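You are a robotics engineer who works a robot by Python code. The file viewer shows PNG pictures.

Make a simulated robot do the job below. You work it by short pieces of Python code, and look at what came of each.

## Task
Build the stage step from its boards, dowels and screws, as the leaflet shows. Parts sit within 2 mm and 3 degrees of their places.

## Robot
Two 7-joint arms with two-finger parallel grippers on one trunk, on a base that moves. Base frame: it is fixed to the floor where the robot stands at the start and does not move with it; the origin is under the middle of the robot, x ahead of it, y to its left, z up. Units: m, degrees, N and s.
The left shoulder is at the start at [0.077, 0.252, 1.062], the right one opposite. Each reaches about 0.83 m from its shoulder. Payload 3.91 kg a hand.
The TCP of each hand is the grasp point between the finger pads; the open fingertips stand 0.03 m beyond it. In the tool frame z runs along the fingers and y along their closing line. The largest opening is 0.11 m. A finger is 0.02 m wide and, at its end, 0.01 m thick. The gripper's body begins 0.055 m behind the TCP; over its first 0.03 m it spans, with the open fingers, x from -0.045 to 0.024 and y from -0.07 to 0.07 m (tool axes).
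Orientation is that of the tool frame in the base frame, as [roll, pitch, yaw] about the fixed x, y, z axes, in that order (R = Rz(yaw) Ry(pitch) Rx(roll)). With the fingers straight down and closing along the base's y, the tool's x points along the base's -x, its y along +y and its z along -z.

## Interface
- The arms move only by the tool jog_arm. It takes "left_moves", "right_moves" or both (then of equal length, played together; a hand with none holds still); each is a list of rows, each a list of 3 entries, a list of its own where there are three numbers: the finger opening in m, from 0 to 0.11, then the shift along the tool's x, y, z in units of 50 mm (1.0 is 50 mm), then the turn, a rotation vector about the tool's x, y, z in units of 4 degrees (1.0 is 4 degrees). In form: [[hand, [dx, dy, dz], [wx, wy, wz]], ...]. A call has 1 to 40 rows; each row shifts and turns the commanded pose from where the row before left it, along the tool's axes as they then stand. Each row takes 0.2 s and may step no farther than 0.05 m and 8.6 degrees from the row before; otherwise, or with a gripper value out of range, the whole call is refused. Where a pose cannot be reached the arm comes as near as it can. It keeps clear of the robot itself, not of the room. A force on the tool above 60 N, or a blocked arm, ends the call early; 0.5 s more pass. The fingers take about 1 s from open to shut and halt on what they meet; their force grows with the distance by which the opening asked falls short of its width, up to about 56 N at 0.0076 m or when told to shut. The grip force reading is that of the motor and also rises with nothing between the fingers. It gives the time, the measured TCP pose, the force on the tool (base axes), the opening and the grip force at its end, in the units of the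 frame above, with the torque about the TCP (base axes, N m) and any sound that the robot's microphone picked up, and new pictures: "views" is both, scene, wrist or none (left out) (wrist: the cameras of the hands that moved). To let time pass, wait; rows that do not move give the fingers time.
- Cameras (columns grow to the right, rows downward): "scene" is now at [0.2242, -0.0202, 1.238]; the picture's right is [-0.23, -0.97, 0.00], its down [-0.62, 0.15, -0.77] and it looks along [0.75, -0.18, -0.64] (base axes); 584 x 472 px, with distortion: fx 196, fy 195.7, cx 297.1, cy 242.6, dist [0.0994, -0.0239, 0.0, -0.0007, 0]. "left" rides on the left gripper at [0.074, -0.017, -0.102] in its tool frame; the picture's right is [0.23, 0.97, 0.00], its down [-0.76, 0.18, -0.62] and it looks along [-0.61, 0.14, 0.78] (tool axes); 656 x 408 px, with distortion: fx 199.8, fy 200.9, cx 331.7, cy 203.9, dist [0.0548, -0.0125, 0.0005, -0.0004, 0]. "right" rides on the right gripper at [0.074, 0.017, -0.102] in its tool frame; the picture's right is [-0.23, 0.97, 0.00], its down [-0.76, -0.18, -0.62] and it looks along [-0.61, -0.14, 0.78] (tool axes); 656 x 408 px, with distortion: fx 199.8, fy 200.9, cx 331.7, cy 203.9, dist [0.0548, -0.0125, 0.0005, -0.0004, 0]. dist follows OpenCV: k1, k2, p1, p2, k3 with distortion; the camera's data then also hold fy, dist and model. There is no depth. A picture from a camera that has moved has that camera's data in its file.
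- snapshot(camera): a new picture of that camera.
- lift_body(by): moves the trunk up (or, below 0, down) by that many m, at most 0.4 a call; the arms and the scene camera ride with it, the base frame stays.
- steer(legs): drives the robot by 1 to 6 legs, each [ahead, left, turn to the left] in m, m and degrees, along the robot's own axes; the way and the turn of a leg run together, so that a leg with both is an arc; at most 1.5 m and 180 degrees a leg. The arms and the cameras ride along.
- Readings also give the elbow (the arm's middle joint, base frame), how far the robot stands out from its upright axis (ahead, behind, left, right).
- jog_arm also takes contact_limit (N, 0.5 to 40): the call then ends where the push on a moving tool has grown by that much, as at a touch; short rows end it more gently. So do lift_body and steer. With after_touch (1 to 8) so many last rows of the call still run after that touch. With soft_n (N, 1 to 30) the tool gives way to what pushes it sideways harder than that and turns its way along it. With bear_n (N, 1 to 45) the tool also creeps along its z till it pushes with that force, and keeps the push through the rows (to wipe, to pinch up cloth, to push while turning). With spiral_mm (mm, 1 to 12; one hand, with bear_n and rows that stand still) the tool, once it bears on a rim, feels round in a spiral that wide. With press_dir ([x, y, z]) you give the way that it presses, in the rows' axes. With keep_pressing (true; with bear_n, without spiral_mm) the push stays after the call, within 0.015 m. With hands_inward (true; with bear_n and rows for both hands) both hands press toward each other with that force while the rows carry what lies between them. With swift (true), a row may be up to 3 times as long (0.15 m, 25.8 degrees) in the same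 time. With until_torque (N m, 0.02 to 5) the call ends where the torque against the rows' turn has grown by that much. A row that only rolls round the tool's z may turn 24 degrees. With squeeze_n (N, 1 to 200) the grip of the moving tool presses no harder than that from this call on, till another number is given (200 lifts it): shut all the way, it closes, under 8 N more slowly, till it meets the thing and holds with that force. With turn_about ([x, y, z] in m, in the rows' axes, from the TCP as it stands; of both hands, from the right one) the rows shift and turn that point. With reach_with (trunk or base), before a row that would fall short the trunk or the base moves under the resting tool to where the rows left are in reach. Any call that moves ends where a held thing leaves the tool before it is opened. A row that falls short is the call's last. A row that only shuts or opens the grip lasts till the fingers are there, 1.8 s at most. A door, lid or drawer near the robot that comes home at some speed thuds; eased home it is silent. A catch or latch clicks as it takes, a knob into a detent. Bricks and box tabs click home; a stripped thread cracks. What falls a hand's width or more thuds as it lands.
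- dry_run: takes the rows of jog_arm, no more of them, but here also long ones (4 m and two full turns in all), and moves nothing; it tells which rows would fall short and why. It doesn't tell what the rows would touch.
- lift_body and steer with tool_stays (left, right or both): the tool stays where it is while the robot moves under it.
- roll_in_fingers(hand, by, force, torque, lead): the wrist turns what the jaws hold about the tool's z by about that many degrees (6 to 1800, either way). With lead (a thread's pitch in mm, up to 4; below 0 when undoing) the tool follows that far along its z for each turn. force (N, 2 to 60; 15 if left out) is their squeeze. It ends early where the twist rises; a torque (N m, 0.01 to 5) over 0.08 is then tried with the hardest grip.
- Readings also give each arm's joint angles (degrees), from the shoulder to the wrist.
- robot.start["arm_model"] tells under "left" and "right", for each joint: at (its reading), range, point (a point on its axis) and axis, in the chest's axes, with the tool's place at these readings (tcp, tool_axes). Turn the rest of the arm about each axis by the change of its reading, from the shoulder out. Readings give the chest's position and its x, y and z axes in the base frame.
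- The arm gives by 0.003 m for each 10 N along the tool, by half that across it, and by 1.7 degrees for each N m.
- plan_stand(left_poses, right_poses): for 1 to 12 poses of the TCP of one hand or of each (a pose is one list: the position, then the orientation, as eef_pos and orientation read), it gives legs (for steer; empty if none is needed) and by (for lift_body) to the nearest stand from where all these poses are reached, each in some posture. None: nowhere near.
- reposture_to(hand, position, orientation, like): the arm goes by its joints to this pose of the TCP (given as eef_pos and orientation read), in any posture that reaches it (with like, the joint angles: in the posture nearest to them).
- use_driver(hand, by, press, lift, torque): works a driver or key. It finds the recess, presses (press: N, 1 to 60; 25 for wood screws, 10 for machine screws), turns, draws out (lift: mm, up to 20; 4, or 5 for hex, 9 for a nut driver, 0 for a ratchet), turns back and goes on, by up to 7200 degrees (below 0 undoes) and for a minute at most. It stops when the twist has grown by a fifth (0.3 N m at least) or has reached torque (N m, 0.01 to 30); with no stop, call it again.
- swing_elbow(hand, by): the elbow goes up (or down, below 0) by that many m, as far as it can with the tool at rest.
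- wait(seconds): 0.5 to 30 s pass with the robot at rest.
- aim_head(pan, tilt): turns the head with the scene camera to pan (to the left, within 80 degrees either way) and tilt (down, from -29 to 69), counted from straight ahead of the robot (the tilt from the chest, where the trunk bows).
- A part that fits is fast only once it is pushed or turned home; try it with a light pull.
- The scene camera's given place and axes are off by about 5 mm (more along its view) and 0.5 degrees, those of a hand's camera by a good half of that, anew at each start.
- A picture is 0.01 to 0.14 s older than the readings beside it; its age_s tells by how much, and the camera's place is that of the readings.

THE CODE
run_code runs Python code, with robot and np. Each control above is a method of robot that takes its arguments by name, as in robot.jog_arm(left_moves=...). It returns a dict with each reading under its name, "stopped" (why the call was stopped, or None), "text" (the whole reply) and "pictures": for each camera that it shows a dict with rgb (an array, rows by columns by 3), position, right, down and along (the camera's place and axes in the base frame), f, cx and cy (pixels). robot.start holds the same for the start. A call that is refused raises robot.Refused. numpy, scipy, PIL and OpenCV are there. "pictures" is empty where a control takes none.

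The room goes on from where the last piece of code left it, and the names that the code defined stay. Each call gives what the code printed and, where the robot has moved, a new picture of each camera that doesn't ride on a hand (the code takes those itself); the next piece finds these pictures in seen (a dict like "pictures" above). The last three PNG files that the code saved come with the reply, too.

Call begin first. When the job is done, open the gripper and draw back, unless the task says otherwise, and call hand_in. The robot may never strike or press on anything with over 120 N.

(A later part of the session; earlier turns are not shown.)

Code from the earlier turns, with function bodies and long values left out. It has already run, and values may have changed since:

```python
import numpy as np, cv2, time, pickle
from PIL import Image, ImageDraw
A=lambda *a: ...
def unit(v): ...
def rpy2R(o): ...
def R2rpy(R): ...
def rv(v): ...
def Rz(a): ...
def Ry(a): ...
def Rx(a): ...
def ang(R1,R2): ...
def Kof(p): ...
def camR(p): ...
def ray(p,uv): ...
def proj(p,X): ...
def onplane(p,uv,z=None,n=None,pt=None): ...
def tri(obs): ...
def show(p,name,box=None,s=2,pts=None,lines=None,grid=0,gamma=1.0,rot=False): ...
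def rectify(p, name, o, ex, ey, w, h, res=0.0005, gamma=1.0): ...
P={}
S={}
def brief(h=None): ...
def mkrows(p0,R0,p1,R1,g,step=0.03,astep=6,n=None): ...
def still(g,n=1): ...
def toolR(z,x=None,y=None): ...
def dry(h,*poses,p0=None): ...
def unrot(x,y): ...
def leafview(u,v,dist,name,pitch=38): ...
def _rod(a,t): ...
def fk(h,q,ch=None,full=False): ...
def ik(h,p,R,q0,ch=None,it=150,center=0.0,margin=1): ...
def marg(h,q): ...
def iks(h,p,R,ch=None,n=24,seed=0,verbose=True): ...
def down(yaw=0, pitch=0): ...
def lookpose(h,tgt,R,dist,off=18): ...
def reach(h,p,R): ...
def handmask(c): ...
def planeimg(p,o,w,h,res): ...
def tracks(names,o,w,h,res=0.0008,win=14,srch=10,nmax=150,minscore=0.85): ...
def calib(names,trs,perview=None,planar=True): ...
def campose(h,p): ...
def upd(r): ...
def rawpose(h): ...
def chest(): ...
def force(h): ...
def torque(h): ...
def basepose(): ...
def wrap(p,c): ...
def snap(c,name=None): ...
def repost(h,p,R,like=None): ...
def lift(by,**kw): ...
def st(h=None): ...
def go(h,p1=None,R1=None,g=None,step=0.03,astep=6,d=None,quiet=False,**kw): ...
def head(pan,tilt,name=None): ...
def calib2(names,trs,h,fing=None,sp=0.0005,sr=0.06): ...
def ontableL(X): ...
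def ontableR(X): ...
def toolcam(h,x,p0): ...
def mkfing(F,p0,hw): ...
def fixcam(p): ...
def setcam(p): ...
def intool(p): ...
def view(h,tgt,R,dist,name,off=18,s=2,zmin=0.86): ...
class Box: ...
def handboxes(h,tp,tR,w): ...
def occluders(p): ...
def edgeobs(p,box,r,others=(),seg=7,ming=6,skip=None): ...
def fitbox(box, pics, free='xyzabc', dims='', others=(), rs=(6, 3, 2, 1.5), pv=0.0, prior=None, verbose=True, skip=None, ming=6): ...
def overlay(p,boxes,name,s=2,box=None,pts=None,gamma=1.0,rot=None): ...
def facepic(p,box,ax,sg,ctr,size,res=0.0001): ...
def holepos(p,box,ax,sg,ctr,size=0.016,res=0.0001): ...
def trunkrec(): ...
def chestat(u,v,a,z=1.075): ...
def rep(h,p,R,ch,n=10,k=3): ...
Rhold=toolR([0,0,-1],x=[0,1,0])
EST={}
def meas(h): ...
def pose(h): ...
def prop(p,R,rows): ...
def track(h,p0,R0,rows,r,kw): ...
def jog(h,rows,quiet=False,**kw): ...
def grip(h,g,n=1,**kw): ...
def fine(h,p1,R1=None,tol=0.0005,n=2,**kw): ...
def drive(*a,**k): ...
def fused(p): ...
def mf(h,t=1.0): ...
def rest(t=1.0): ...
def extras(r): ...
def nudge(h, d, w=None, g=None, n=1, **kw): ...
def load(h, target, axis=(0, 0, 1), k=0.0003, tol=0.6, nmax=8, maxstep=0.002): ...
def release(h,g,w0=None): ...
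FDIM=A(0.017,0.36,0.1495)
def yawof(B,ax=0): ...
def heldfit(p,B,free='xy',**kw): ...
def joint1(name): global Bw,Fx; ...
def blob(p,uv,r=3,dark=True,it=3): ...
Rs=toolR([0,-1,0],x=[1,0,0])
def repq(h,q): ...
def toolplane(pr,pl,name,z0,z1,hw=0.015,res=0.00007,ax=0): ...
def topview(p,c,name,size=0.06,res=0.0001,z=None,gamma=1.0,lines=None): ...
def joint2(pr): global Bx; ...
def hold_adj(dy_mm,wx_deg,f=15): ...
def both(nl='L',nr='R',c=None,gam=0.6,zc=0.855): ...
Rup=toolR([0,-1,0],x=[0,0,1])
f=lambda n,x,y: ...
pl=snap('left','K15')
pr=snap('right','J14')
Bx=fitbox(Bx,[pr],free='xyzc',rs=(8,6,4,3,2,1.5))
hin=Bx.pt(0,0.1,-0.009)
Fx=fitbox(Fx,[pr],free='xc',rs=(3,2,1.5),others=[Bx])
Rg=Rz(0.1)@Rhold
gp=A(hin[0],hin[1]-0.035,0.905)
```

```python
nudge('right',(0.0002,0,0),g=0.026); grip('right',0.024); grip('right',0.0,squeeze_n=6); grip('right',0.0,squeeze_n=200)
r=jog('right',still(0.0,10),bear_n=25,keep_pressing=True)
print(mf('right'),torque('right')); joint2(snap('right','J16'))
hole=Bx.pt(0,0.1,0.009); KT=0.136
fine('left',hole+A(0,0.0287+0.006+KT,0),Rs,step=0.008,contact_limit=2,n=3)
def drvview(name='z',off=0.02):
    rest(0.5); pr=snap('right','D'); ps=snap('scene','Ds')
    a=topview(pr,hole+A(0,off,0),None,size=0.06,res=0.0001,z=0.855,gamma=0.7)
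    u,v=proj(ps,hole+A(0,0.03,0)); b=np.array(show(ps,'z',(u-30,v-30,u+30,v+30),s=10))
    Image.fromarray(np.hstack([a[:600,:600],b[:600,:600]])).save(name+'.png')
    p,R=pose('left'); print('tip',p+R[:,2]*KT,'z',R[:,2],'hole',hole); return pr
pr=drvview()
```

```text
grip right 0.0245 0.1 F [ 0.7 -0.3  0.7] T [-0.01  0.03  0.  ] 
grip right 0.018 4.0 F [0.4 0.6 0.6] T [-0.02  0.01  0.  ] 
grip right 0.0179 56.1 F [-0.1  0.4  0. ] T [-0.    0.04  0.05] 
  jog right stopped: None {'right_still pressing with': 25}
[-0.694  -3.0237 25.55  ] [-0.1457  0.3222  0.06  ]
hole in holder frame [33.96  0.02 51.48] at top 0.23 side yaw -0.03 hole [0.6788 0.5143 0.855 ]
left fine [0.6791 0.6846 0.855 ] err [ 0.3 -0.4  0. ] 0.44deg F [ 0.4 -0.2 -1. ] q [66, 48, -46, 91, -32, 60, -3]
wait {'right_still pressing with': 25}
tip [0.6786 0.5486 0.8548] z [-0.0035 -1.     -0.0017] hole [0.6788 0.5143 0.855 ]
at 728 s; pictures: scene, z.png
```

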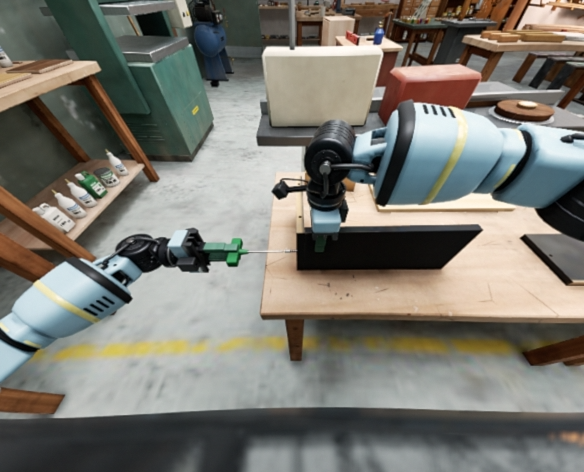

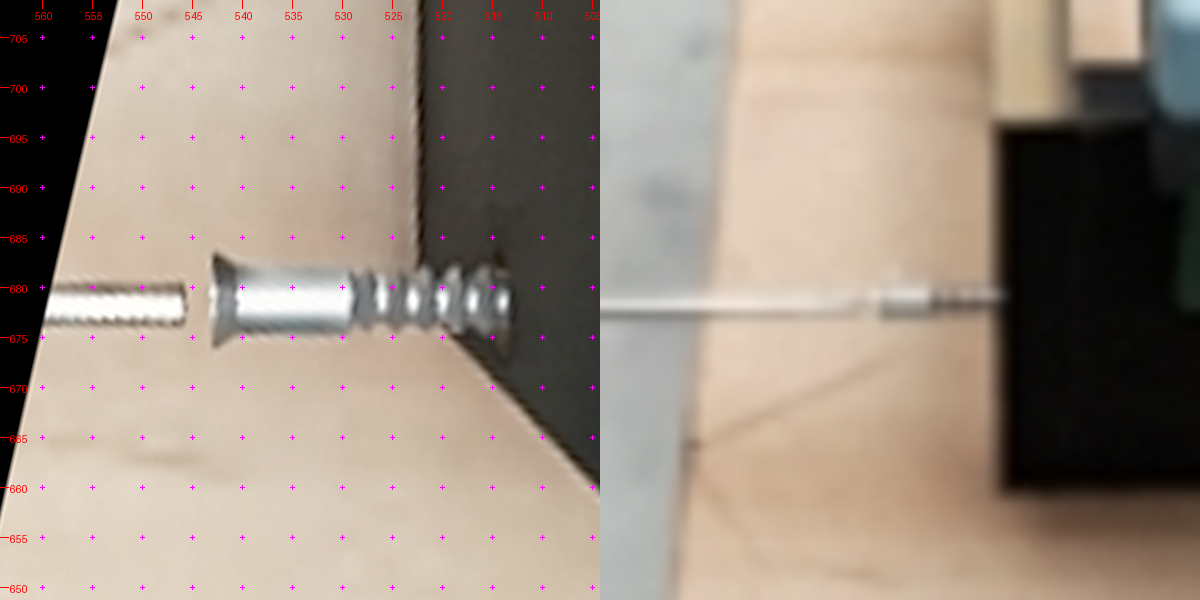

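```python
nudge('left',(0.0004,0.0025,0),n=2)
def driver(by,press=20,lift=5,**kw):
    t0=S['clock']; r=robot.use_driver(hand='left',by=by,press=press,lift=lift,**kw); upd(r); EST.pop('left',None)
    print('driver',r['stopped'],extras(r),'t %.0f'%(S['clock']-t0)); st(); return r
r=driver(720)
pr=drvview(); joint2(pr)
```

```text
driver None {'right_still pressing with': 25, 'turned': 702.0} t 54
left p [0.6795 0.6761 0.857 ] x [-0.925 -0.     0.379] z [-0.001 -1.    -0.003] F [-1.4  0.1 -0.7] T [ 0.02 -0.06 -0.01] w 0.0207 gf 51.1 q [52, 27, -13, 92, -63, 78, -142] elb [0.39 0.92 0.8 ]
right p [0.6792 0.4623 0.9059] x [0.005 1.    0.002] z [ 0.007  0.002 -1.   ] F [ 0.1 -8.4 25.2] T [-0.11  0.22  0.04] w 0.0178 gf 55.9 q [128, 22, -94, 96, -84, 88, -16] elb [0.56 0.17 1.11]
wait {'right_still pressing with': 25}
tip [0.6795 0.54   0.8564] z [-0.0013 -1.     -0.0032] hole [0.6788 0.5143 0.855 ]
hole in holder frame [36.52 -0.44 51.06] at top -0.18 side yaw 0.02 hole [0.679  0.5144 0.855 ]
at 784 s; pictures: scene, z.png
```

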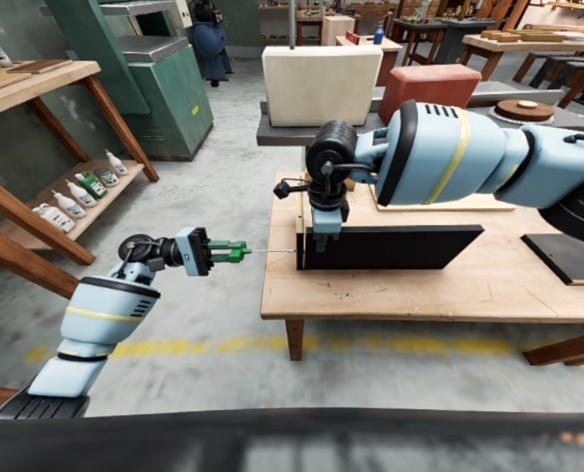

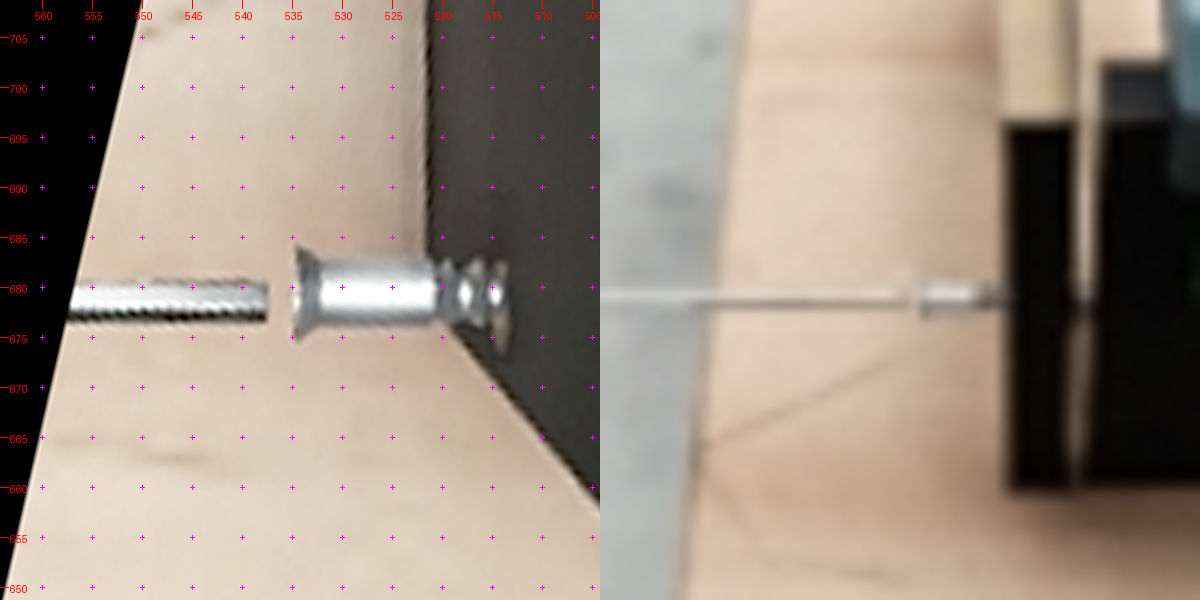

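```python
def realign(back=0.002,du=0.0,dz=0.0,R=None):
    p,R0=pose('left'); R=Rs if R is None else R
    tip=p+R0[:,2]*KT; tgt=A(hole[0]+0.0003+du,tip[1]+back,0.8552+dz)
    go('left',d=-R0[:,2]*0.003,quiet=True)
    fine('left',tgt-R[:,2]*(KT+0.002),R,astep=7,n=1); fine('left',tgt-R[:,2]*KT,R,n=2)
EST.pop('right',None)
realign(); r=driver(900,press=15); pr=drvview('z0'); joint2(pr)
realign(); r=driver(900,press=15); pr=drvview('z1'); joint2(pr)
```

```text
left fine [0.6789 0.6802 0.8552] err [-0.2  0.2  0. ] 0.41deg F [-0.6 -1.  -0.5] q [62, 45, -39, 92, -39, 62, 1]
left fine [0.6794 0.678  0.8551] err [ 0.3 -0.  -0.1] 0.14deg F [ 0.5  0.7 -0.4] q [62, 44, -39, 91, -39, 62, 1]
driver None {'right_still pressing with': 25, 'turned': 898.0} t 57
left p [0.68   0.6649 0.8572] x [ 0.347 -0.003  0.938] z [ 0.003 -1.    -0.004] F [ 1.6 -0.3 -0.5] T [-0.04  0.01  0.27] w 0.0207 gf 50.9 q [55, 34, -24, 92, -55, 69, -58] elb [0.39 0.95 0.82]
right p [0.6797 0.4611 0.9063] x [0.007 1.    0.002] z [ 0.009  0.002 -1.   ] F [-0.8 -5.6 25.9] T [-0.1   0.17 -0.02] w 0.0178 gf 56.2 q [128, 21, -94, 96, -85, 88, -16] elb [0.56 0.17 1.11]
wait {'right_still pressing with': 25}
tip [0.6803 0.5292 0.8566] z [ 0.0031 -1.     -0.0024] hole [0.6788 0.5143 0.855 ]
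hole in holder frame [35.48 -0.56 51.02] at top 0.04 side yaw 0.00 hole [0.6799 0.515  0.855 ]
left fine [0.6788 0.6694 0.8551] err [-0.3  0.2 -0.1] 0.37deg F [ 0.1  0.7 -0.3] q [60, 42, -36, 92, -43, 62, 5]
left fine [0.6791 0.6671 0.8553] err [ 0.  -0.1  0.1] 0.52deg F [2.  0.5 0.7] q [60, 42, -36, 92, -43, 62, 4]
driver None {'right_still pressing with': 25, 'turned': 896.0} t 69
left p [0.6816 0.6576 0.8557] x [ 0.929  0.002 -0.37 ] z [ 0.002 -1.     0.002] F [ 1.5 -0.1 -0.9] T [-0.    0.01  0.18] w 0.0207 gf 51.1 q [66, 45, -47, 92, -35, 57, 21] elb [0.41 0.99 0.88]
right p [0.68   0.4606 0.9058] x [0.009 1.    0.005] z [ 0.009  0.005 -1.   ] F [-0.8 -6.6 24.3] T [ 0.06  0.15 -0.05] w 0.0178 gf 55.6 q [128, 22, -94, 96, -85, 87, -16] elb [0.57 0.17 1.1 ]
wait {'right_still pressing with': 25}
tip [0.6814 0.5216 0.8556] z [ 0.0011 -1.     -0.0016] hole [0.6788 0.5143 0.855 ]
hole in holder frame [35.73  0.11 50.52] at top 0.75 side yaw 0.04 hole [0.6803 0.5151 0.855 ]
at 924 s; pictures: scene, z0.png, z.png, z1.png
```

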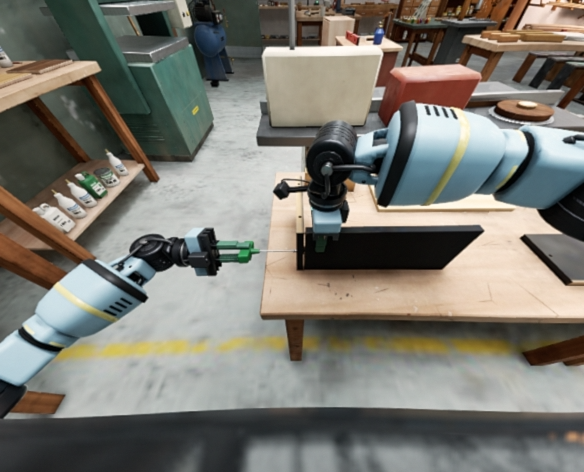

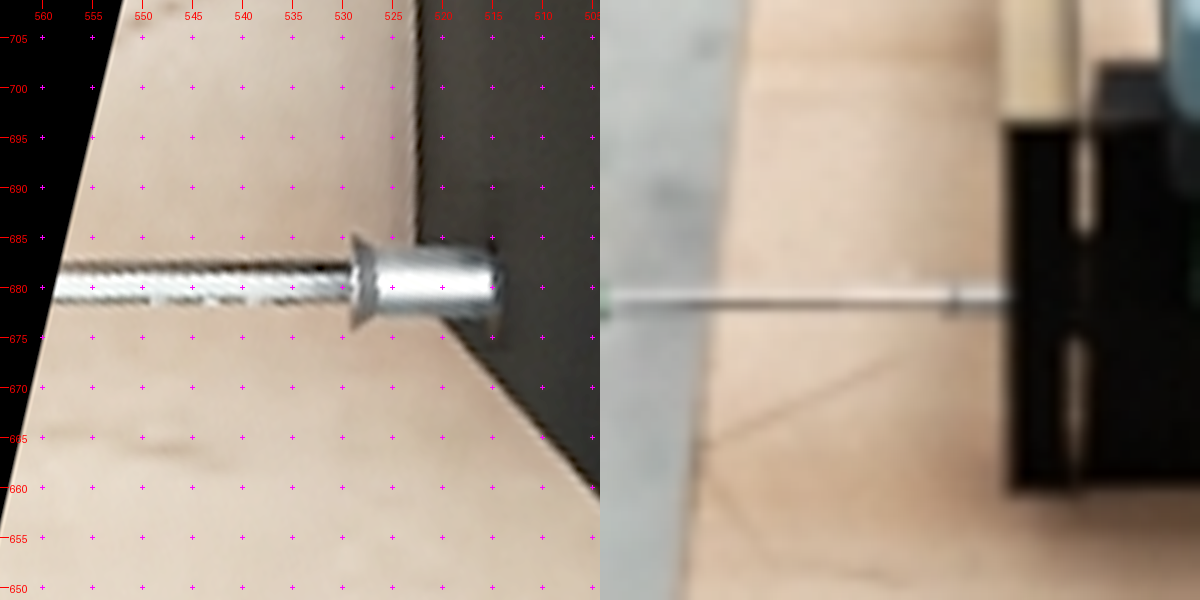

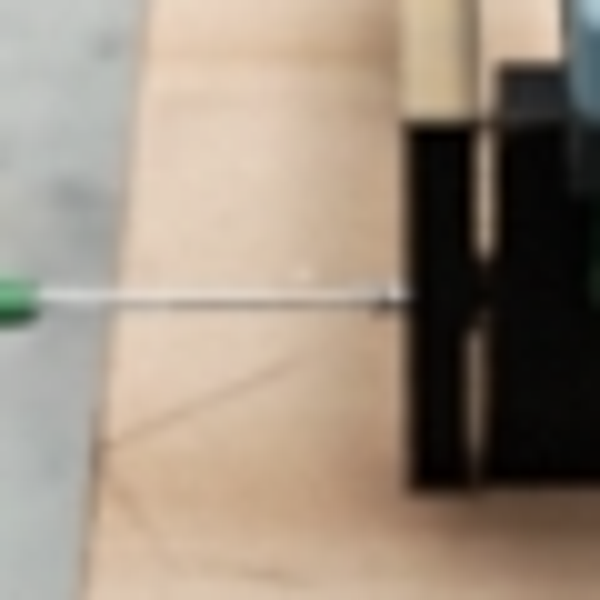

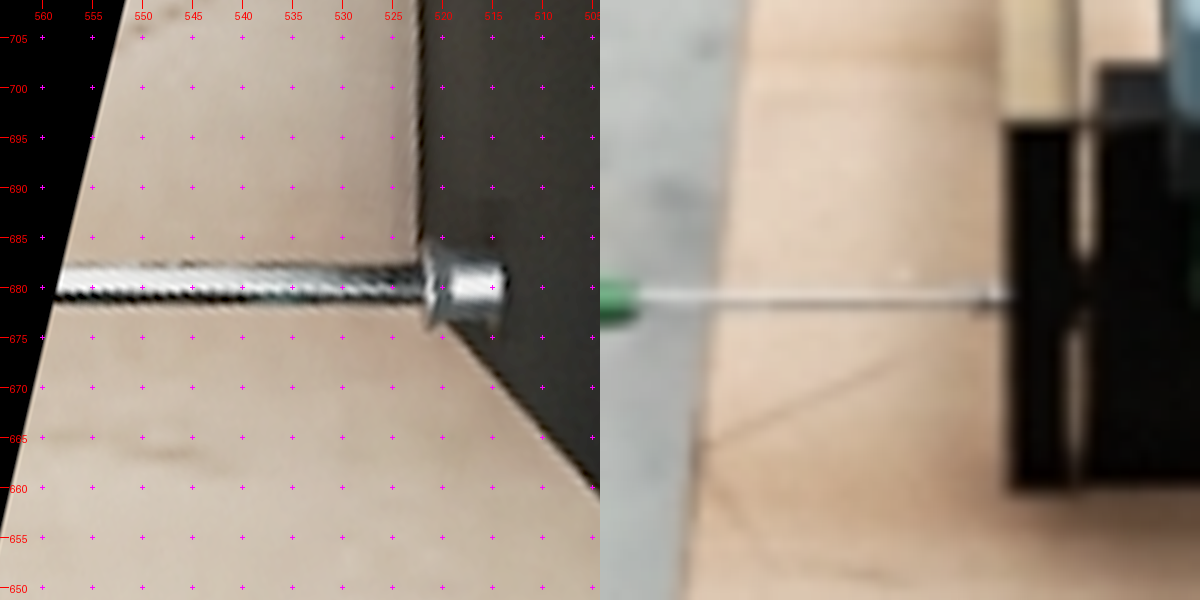

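```python
def realign(back=0.004,du=0.0,dz=0.0,R=None):
    p,R0=pose('left'); R=Rs if R is None else R
    tip=p+R0[:,2]*KT; tgt=A(hole[0]+du,tip[1]+back,0.8552+dz)
    go('left',d=-R0[:,2]*0.007,quiet=True,step=0.003)
    fine('left',tgt-R[:,2]*(KT+0.003),R,astep=7,n=1); fine('left',tgt-R[:,2]*KT,R,n=2)
topview(pr,A(0.68,0.497,0.93),'z0',gamma=0.7)
hole=Bx.pt(0,0.1,0.009)
realign(); r=driver(880,press=15); pr=drvview('z1'); joint2(pr)
topview(pr,A(0.68,0.497,0.93),'z2',gamma=0.7)
```

```text
left fine [0.6804 0.6645 0.8555] err [ 0.2 -0.   0.3] 0.25deg F [ 0.8  0.5 -0.5] q [61, 42, -37, 92, -42, 62, 4]
left fine [0.6803 0.6615 0.8552] err [ 0.  -0.1  0. ] 0.46deg F [-0.4  0.2 -0.7] q [61, 41, -37, 92, -42, 62, 4]
driver the bit has found no recess {'right_still pressing with': 25, 'turned': 309.0} t 63
left p [0.6803 0.6578 0.8558] x [-0.935 -0.007 -0.353] z [ 0.007 -1.     0.   ] F [-0.4  2.3 -0.8] T [ 0.08 -0.02 -0.01] w 0.0207 gf 51.5 q [82, 52, -72, 92, -14, 51, 143] elb [0.43 1.02 0.94]
right p [0.6802 0.461  0.9055] x [0.009 1.    0.007] z [ 0.009  0.007 -1.   ] F [ 0.8 -5.7 24.6] T [ 0.16  0.12 -0.12] w 0.0178 gf 55.9 q [128, 22, -94, 96, -85, 87, -16] elb [0.57 0.17 1.11]
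wait {'right_still pressing with': 25}
tip [0.6814 0.5219 0.8561] z [ 0.007 -1.     0.   ] hole [0.6803 0.5151 0.855 ]
hole in holder frame [35.23  0.02 50.91] at top 0.72 side yaw 0.04 hole [0.6808 0.5147 0.855 ]
at 992 s; pictures: scene, z.png, z1.png, z2.png
```

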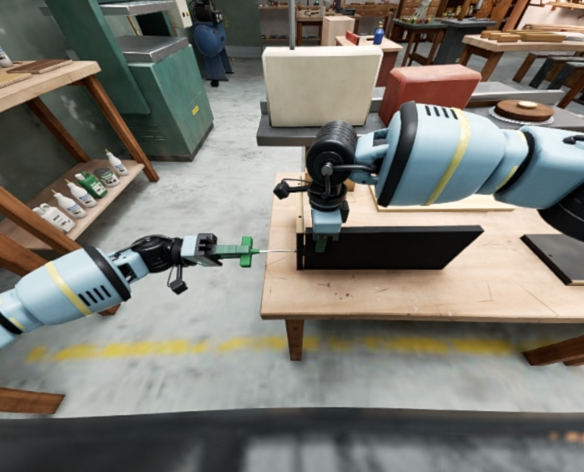

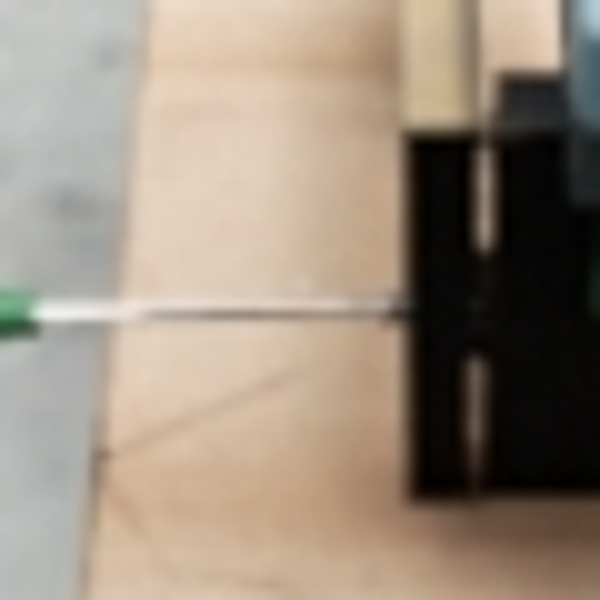

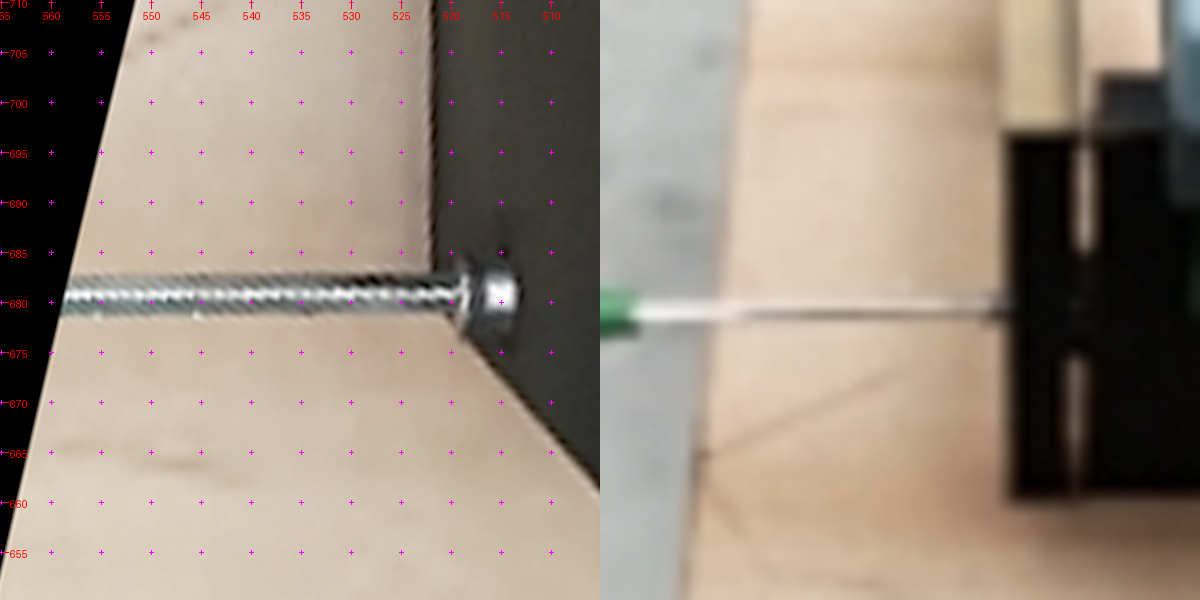

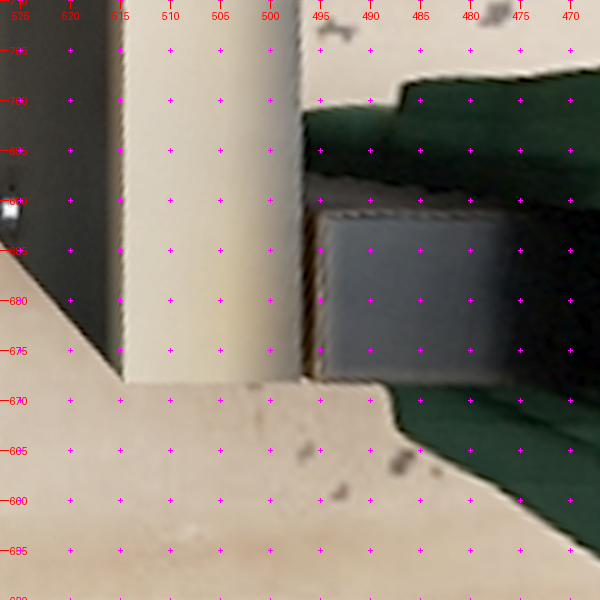

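```python
p,R0=pose('left'); go('left',d=-R0[:,2]*0.010,step=0.003)
def regrip(f=25,along=0.035,yaw=0.1):
    global Rg
    EST.pop('right',None)
    nudge('right',(0,0,0.005),n=3); load('right',1.0,tol=2.0,nmax=4,maxstep=0.003)
    release('right',0.032); rest(0.5)
    Rg=Rz(yaw)@Rhold
    joint2(snap('right')); hin=Bx.pt(0,0.1,-0.009)
    fine('right',A(hin[0],hin[1]-along,0.905),Rg,n=3); rest(0.5); l=joint2(snap('right'))
    if abs(l[1]-0.0003)>0.0004: nudge('right',(l[1]-0.0003,0,0))
    grip('right',0.024); grip('right',0.0,squeeze_n=6); grip('right',0.0,squeeze_n=200)
    jog('right',still(0.0,10),bear_n=f,keep_pressing=True,quiet=True)
    print(mf('right'),torque('right')); pr=snap('right','D'); joint2(pr); st('right'); return pr
pr=regrip()
topview(pr,A(0.68,0.497,0.93),'z2',gamma=0.7)
```

```text
left at [0.6803 0.6674 0.8558] err [-0.  -0.5 -0.4] 0.1deg F [-0.2 -0.8 -0.7] w 0.0207 q [82, 53, -72, 92, -13, 52, 143] {'right_still pressing with': 25}
   load [ 1.  -3.9 16. ] T [-0.01  0.03 -0.18] [0.6801 0.4618 0.9057]
   load [ 1.5 -3.1  7.8] T [-0.03 -0.07 -0.21] [0.68   0.4618 0.9056]
   load [ 1.1 -2.5  5.8] T [ 0.03 -0.03 -0.2 ] [0.68   0.4618 0.9068]
   load [ 0.9 -2.   4.4] T [ 0.06 -0.06 -0.16] [0.6802 0.4617 0.9073]
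release right 0.0319 
hole in holder frame [34.64  1.46 49.58] at top 1.70 side yaw 0.01 hole [0.6811 0.515  0.855 ]
right fine [0.6812 0.4617 0.9043] err [ 0.1 -0.2 -0.7] 0.28deg F [0.2 0.4 0.3] q [128, 21, -94, 96, -85, 88, -16]
hole in holder frame [34.81  0.23 47.8 ] at top 0.16 side yaw 0.07 hole [0.6808 0.5142 0.855 ]
grip right 0.0236 0.0 F [-0.5 -0.   0.4] T [ 0.01 -0.02 -0.01] 
grip right 0.0182 6.1 F [-0.3  0.8 -0.3] T [ 0.03 -0.02 -0.06] 
grip right 0.0181 55.9 F [ 0.7 -0.4  0.7] T [-0.02 -0.05 -0.01] 
[-0.7736 -3.0364 24.18  ] [-0.1233  0.2453  0.02  ]
hole in holder frame [34.79  0.84 47.58] at top 0.99 side yaw 0.01 hole [0.6806 0.5145 0.855 ]
right p [0.6813 0.4625 0.9022] x [0.002 1.    0.002] z [ 0.003  0.002 -1.   ] F [-0.1 -2.5 24. ] T [-0.12  0.25  0.02] w 0.018 gf 55.9 q [127, 21, -94, 95, -85, 88, -16] elb [0.56 0.18 1.1 ]
at 1009 s; pictures: scene, z2.png
```

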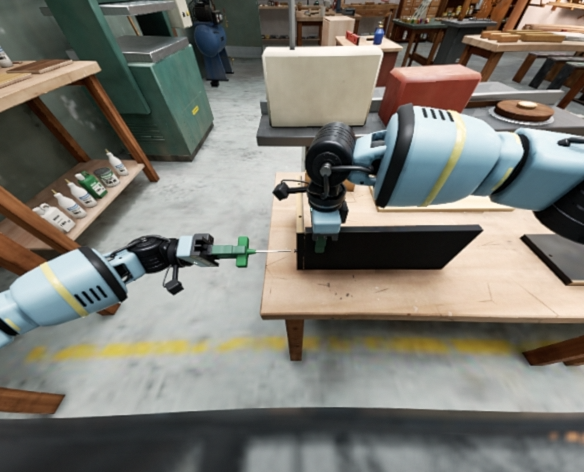

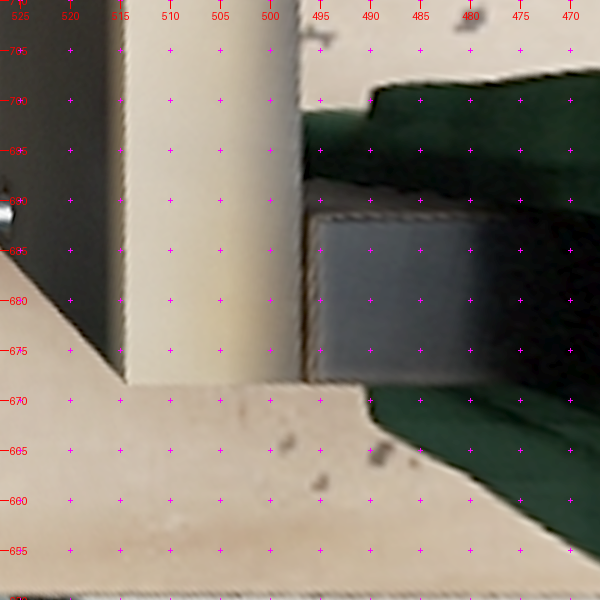

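```python
hold_adj(0.8,0.35,25); st('right')
hole=Bx.pt(0,0.1,0.009)
tipv=0.5183+0.0025+0.005
fine('left',A(hole[0],tipv+KT+0.003,0.8552),Rs,astep=7,n=1); fine('left',A(hole[0],tipv+KT,0.8552),Rs,n=3)
pr=drvview('z0')
r=driver(900,press=15); pr=drvview('z1'); joint2(pr)
topview(pr,A(0.68,0.497,0.93),'z2',gamma=0.7)
```

```text
[-2.9269 -3.1517 23.72  ] [-0.1447  0.1038 -0.05  ]
hole in holder frame [34.55  0.15 48.12] at top -0.08 side yaw 0.02 hole [0.6813 0.5154 0.855 ]
right p [0.6821 0.4626 0.9029] x [0.003 1.    0.002] z [-0.002  0.002 -1.   ] F [-2.2 -3.5 24. ] T [-0.14  0.1  -0.05] w 0.018 gf 55.4 q [127, 21, -94, 95, -85, 88, -17] elb [0.57 0.18 1.1 ]
left fine [0.6808 0.6645 0.8554] err [-0.4 -0.3  0.2] 0.10deg F [-0.5 -0.  -1.1] q [60, 41, -36, 92, -44, 62, 5]
left fine [0.6812 0.6616 0.8552] err [-0.1 -0.2 -0. ] 0.00deg F [ 0.5  1.  -2.1] q [60, 41, -36, 92, -44, 62, 5]
wait {'right_still pressing with': 25}
tip [0.6812 0.5256 0.8549] z [ 0.     -1.     -0.0017] hole [0.6813 0.5154 0.855 ]
driver None {'right_still pressing with': 25, 'turned': 557.0} t 62
left p [0.6819 0.6552 0.8553] x [-0.949 -0.003  0.314] z [ 0.006 -1.     0.008] F [-0.1  0.7 -0.7] T [ 0.01  0.02 -0.01] w 0.0207 gf 51.7 q [52, 23, -12, 92, -66, 77, -145] elb [0.39 0.9  0.79]
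right p [0.6821 0.4626 0.9029] x [0.003 1.    0.003] z [ 0.     0.003 -1.   ] F [-0.5 -6.4 26. ] T [-0.07  0.06 -0.01] w 0.018 gf 56.3 q [127, 21, -94, 95, -85, 88, -17] elb [0.57 0.18 1.1 ]
wait {'right_still pressing with': 25}
tip [0.6813 0.5198 0.8566] z [ 0.0062 -0.9999  0.0083] hole [0.6813 0.5154 0.855 ]
hole in holder frame [34.71  0.5  48.24] at top 0.50 side yaw 0.31 hole [0.6819 0.5129 0.855 ]
at 1081 s; pictures: scene, z.png, z1.png, z2.png
```

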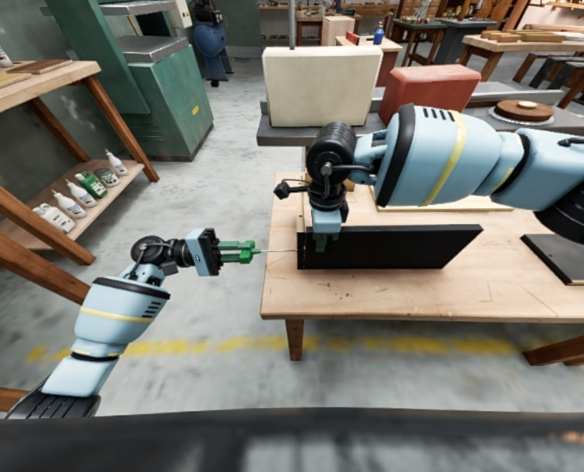

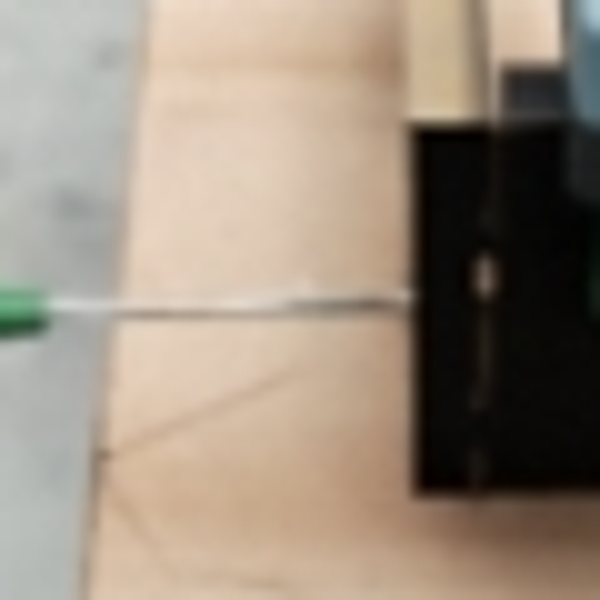

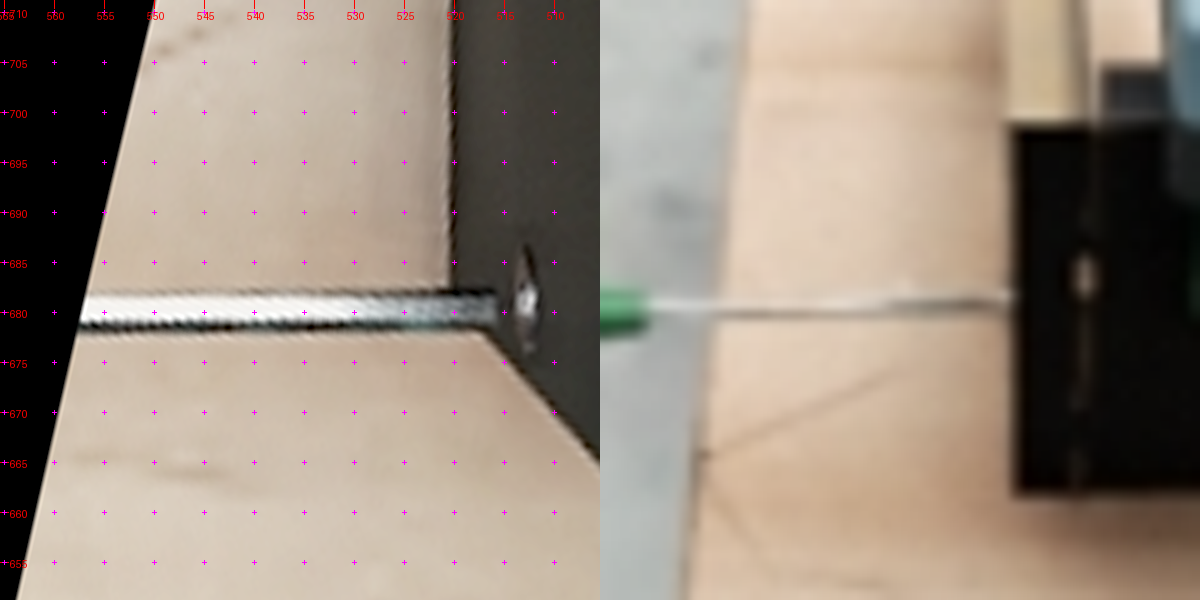

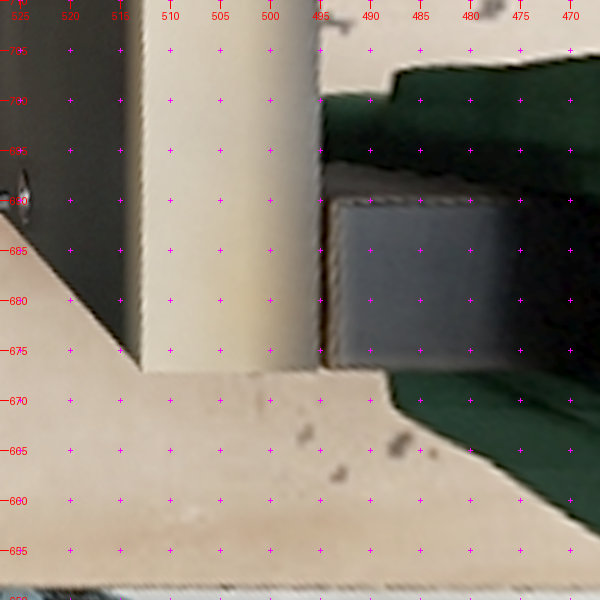

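```python
hole=Bx.pt(0,0.1,0.009)
realign(back=0.002); r=driver(540,press=15); pr=drvview('z1'); joint2(pr)
topview(pr,A(0.68,0.497,0.93),'z2',gamma=0.7)
```

```text
left fine [0.6819 0.6602 0.8557] err [ 0.  -0.6  0.5] 0.20deg F [-0.3  0.  -0.4] q [63, 42, -40, 92, -40, 60, 2]
left fine [0.6821 0.6574 0.8553] err [ 0.2 -0.3  0.1] 0.10deg F [-0.7 -0.  -0.8] q [63, 42, -41, 92, -41, 60, 3]
driver the grip bears no more twist {'right_still pressing with': 25, 'turned': 267.0} t 52
left p [0.682  0.6477 0.858 ] x [-0.519 -0.015  0.854] z [ 0.012 -1.    -0.011] F [0.3 1.9 0. ] T [-0.03  0.    0.05] w 0.0209 gf 53.0 q [53, 28, -19, 93, -62, 71, -106] elb [0.39 0.92 0.81]
right p [0.6821 0.4626 0.9029] x [0.007 1.    0.007] z [ 0.009  0.007 -1.   ] F [-1.9 -5.  25.3] T [ 0.04 -0.28 -0.01] w 0.0181 gf 56.1 q [127, 22, -94, 96, -85, 87, -16] elb [0.56 0.18 1.1 ]
wait {'right_still pressing with': 25}
tip [0.6836 0.5117 0.8567] z [ 0.0135 -0.9998 -0.0109] hole [0.6819 0.5129 0.855 ]
hole in holder frame [33.08  0.63 48.55] at top 1.31 side yaw 0.37 hole [0.6823 0.5115 0.855 ]
at 1142 s; pictures: scene, z.png, z1.png, z2.png
```

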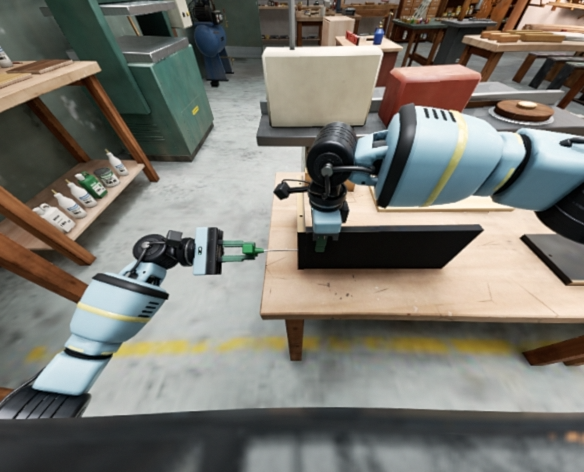

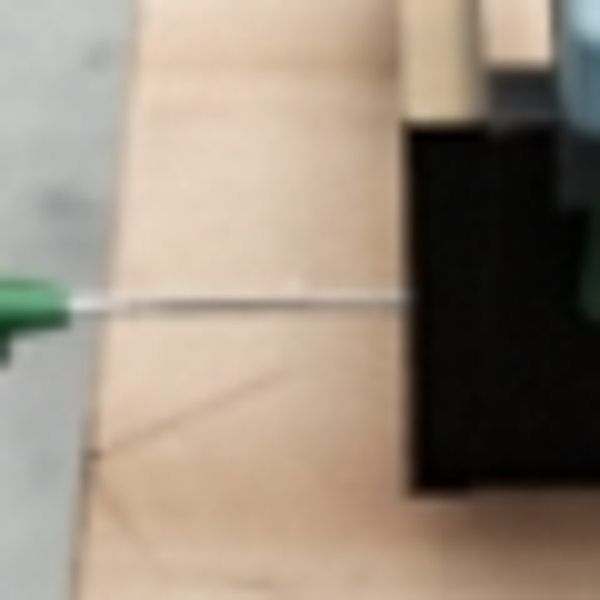

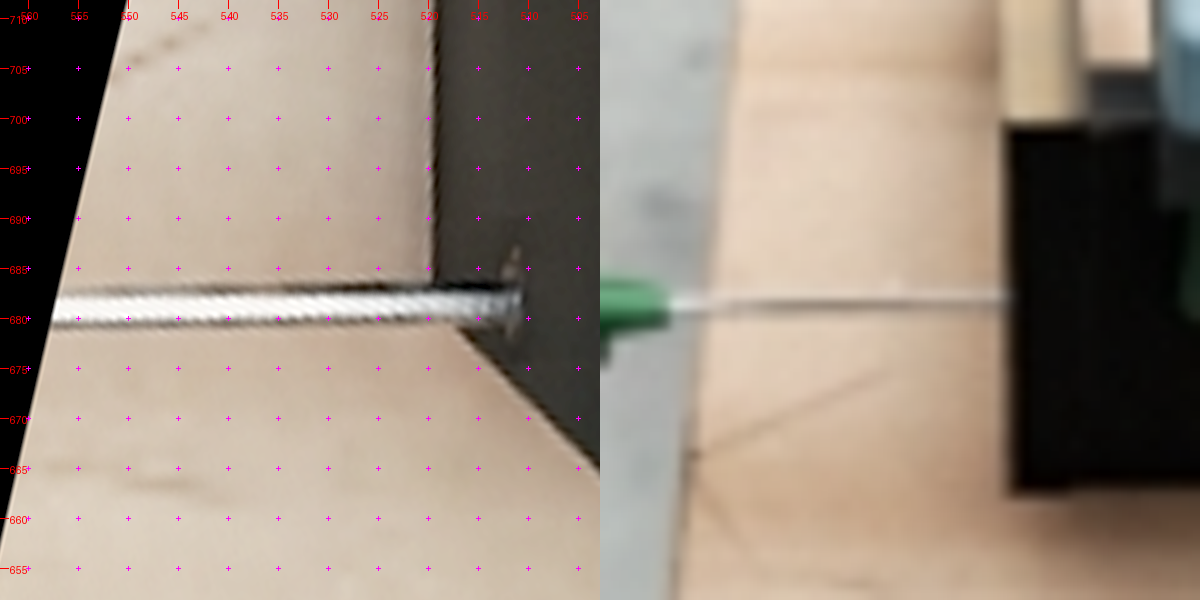

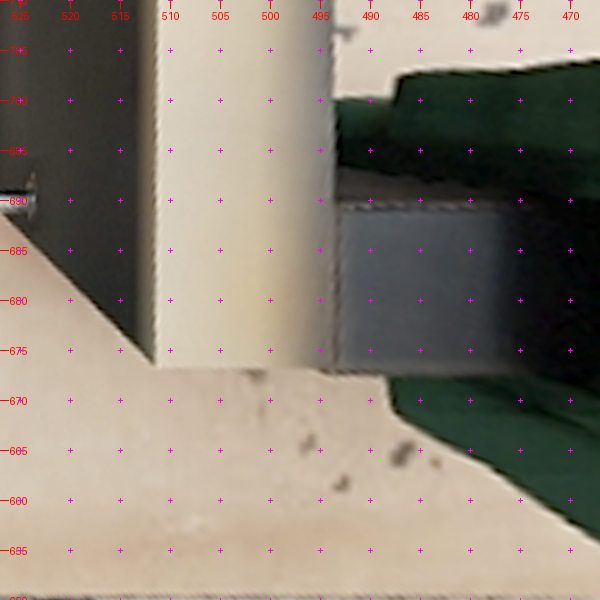

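```python
jog('left',still(0.0,8),bear_n=12,quiet=True); st('left')
for i in range(8):
    r=jog('left',[[0.0,[0,0,0],[0,0,1/4]]]*2+still(0.0,2),bear_n=12,quiet=True)
    p,R=pose('left'); T=R.T@torque('left'); print(i,'roll %.1f'%np.degrees(np.arctan2(R[2,0],R[0,0])),'Tz %.2f'%T[2],'w',S['left_gripper_width'],'v %.4f'%p[1],'holder',np.round(pose('right')[1][:,2],4),np.round(torque('right'),2),extras(r))
    if abs(T[2])>1.3 or S['left_gripper_width']>0.0225: break
```

```text
left p [0.6821 0.6479 0.8587] x [-0.519 -0.015  0.854] z [ 0.012 -1.    -0.01 ] F [-0.1 11.7  0.3] T [-0.1  -0.01 -0.06] w 0.0209 gf 52.1 q [54, 28, -19, 93, -62, 71, -106] elb [0.39 0.92 0.81]
0 roll 123.3 Tz 0.01 w 0.0209 v 0.6481 holder [ 0.0088  0.0069 -0.9999] [ 0.07 -0.32  0.03] {'right_still pressing with': 25}
1 roll 125.1 Tz -0.10 w 0.0209 v 0.6479 holder [ 0.0088  0.0069 -0.9999] [ 0.11 -0.34 -0.01] {'right_still pressing with': 25}
2 roll 125.5 Tz -0.76 w 0.0209 v 0.6473 holder [ 0.0088  0.0069 -0.9999] [ 0.09 -0.34  0.  ] {'right_still pressing with': 25}
3 roll 126.3 Tz -1.55 w 0.0208 v 0.6473 holder [ 0.014   0.0051 -0.9999] [ 0.09 -0.43  0.  ] {'right_still pressing with': 25}
at 1147 s; pictures: scene
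```

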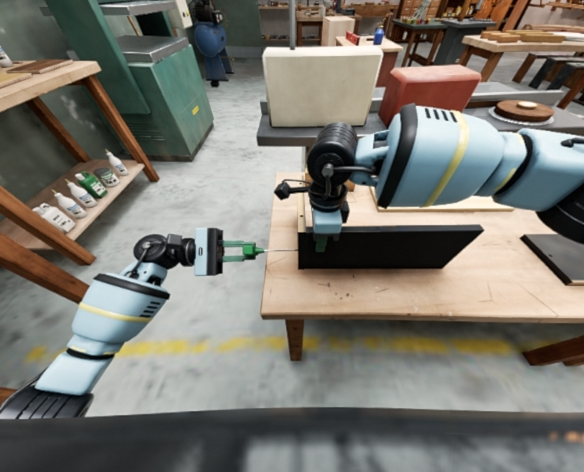

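```python
jog('left',[[0.0,[0,0,0],[0,0,-1/4]]]*5+still(0.0,2),quiet=True); print(pose('left')[1].T@torque('left'))
p,R0=pose('left'); go('left',d=-R0[:,2]*0.012,step=0.002); go('left',d=-R0[:,2]*0.05,step=0.01)
go('left',(0.68,0.76,0.90),Rs,astep=7)
EST.pop('right',None)
nudge('right',(0,0,0.005),n=3); load('right',1.0,tol=2.0,nmax=4,maxstep=0.003)
release('right',0.05); go('right',d=(0,0,0.08),step=0.01)
rest(0.5); snap('right','L1')
go('right',(0.74,0.46,1.05),Rz(-15)@Rhold); rest(0.5); snap('right','L2')
go('left',(0.62,0.66,0.90),toolR([0.5,-1,-0.1],x=[1,0,0.0])); rest(0.5); snap('left','L3')
pics=[P[n] for n in('L1','L2')]
B2=fitbox(Bx,pics,free='xyzabc',rs=(4,3,2,1.5),pv=0.0005)
hin=B2.pt(0,0.1,-0.009); Fx=Box(A(hin[0],hin[1]-0.18,0.855),Rz(0.3),FDIM)
F2=fitbox(Fx,B2.pics,free='xbc',rs=(4,3,2,1.5),others=[B2])
overlay(B2.pics[1],[B2,F2],'z'); show(P['L3'],'z2',gamma=0.6)
```

```text
[-0.0577  0.0226 -0.0236]
left at [0.6811 0.6533 0.859 ] err [-0.2 -6.2  0.3] 0.3deg F [-1.  -0.3 -0.9] w 0.0212 q [53, 28, -18, 93, -62, 72, -108] {'right_still pressing with': 25}
left at [0.6811 0.7036 0.86  ] err [0.6 0.3 0.2] 0.2deg F [-0.1 -0.  -1.6] w 0.0212 q [52, 32, -14, 91, -58, 77, -111] {'right_still pressing with': 25}
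left at [0.6803 0.7604 0.8996] err [ 0.3  0.4 -0.4] 0.1deg F [-0.1 -0.5  0.1] w 0.0212 q [62, 52, -33, 89, -33, 71, 3] {'right_still pressing with': 25}
   load [-0.4 -3.9 13.4] T [-0.02 -0.46  0.04] [0.6821 0.4606 0.9025]
   load [-0.2 -3.1  7.5] T [-0.01 -0.47  0.02] [0.6822 0.4604 0.9025]
   load [-0.1 -2.9  4. ] T [-0.02 -0.47  0.02] [0.6821 0.4602 0.9035]
   load [ 0.4 -2.6  4.2] T [-0.   -0.53  0.03] [0.682  0.4601 0.9036]
release right 0.0499 
right at [0.6825 0.4618 0.9831] err [ 0.5  1.  -0.4] 0.1deg F [-0.5  0.1 -0.4] w 0.0499 q [135, 20, -88, 92, -77, 96, -18] 
right at [0.7394 0.4598 1.0497] err [-0.6 -0.2 -0.3] 0.1deg F [-0.6  0.9  0.2] w 0.0499 q [140, 14, -87, 71, -76, 102, -16] 
left at [0.6205 0.659  0.8988] err [ 0.5 -1.  -1.2] 0.2deg F [-0.2  0.5 -1. ] w 0.0212 q [60, 66, -51, 130, -58, 8, 26] 
Box(c=[783.1 502.  853.2] x=[ 0.002   0.0019 -1.    ] y=[-1.      0.0092 -0.002 ] z=[0.0092 1.     0.0019] dim=[150. 218.  18.]) n [144, 86] med px 0.06 sd [0.51 0.36 0.61 0.64 3.7  0.69] ('pv', [[-0.1, -0.2, 0.2], [0.1, 0.2, -0.2]])
Box(c=[681.4 313.9 855. ] x=[ 0.9999 -0.0079  0.0133] y=[0.0079 1.     0.    ] z=[-0.0133  0.0001  0.9999] dim=[ 17.  360.  149.5]) n [42, 43] med px 0.09 sd [0.2  1.72 1.94]
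at 1170 s; pictures: scene, z.png, z2.png
```

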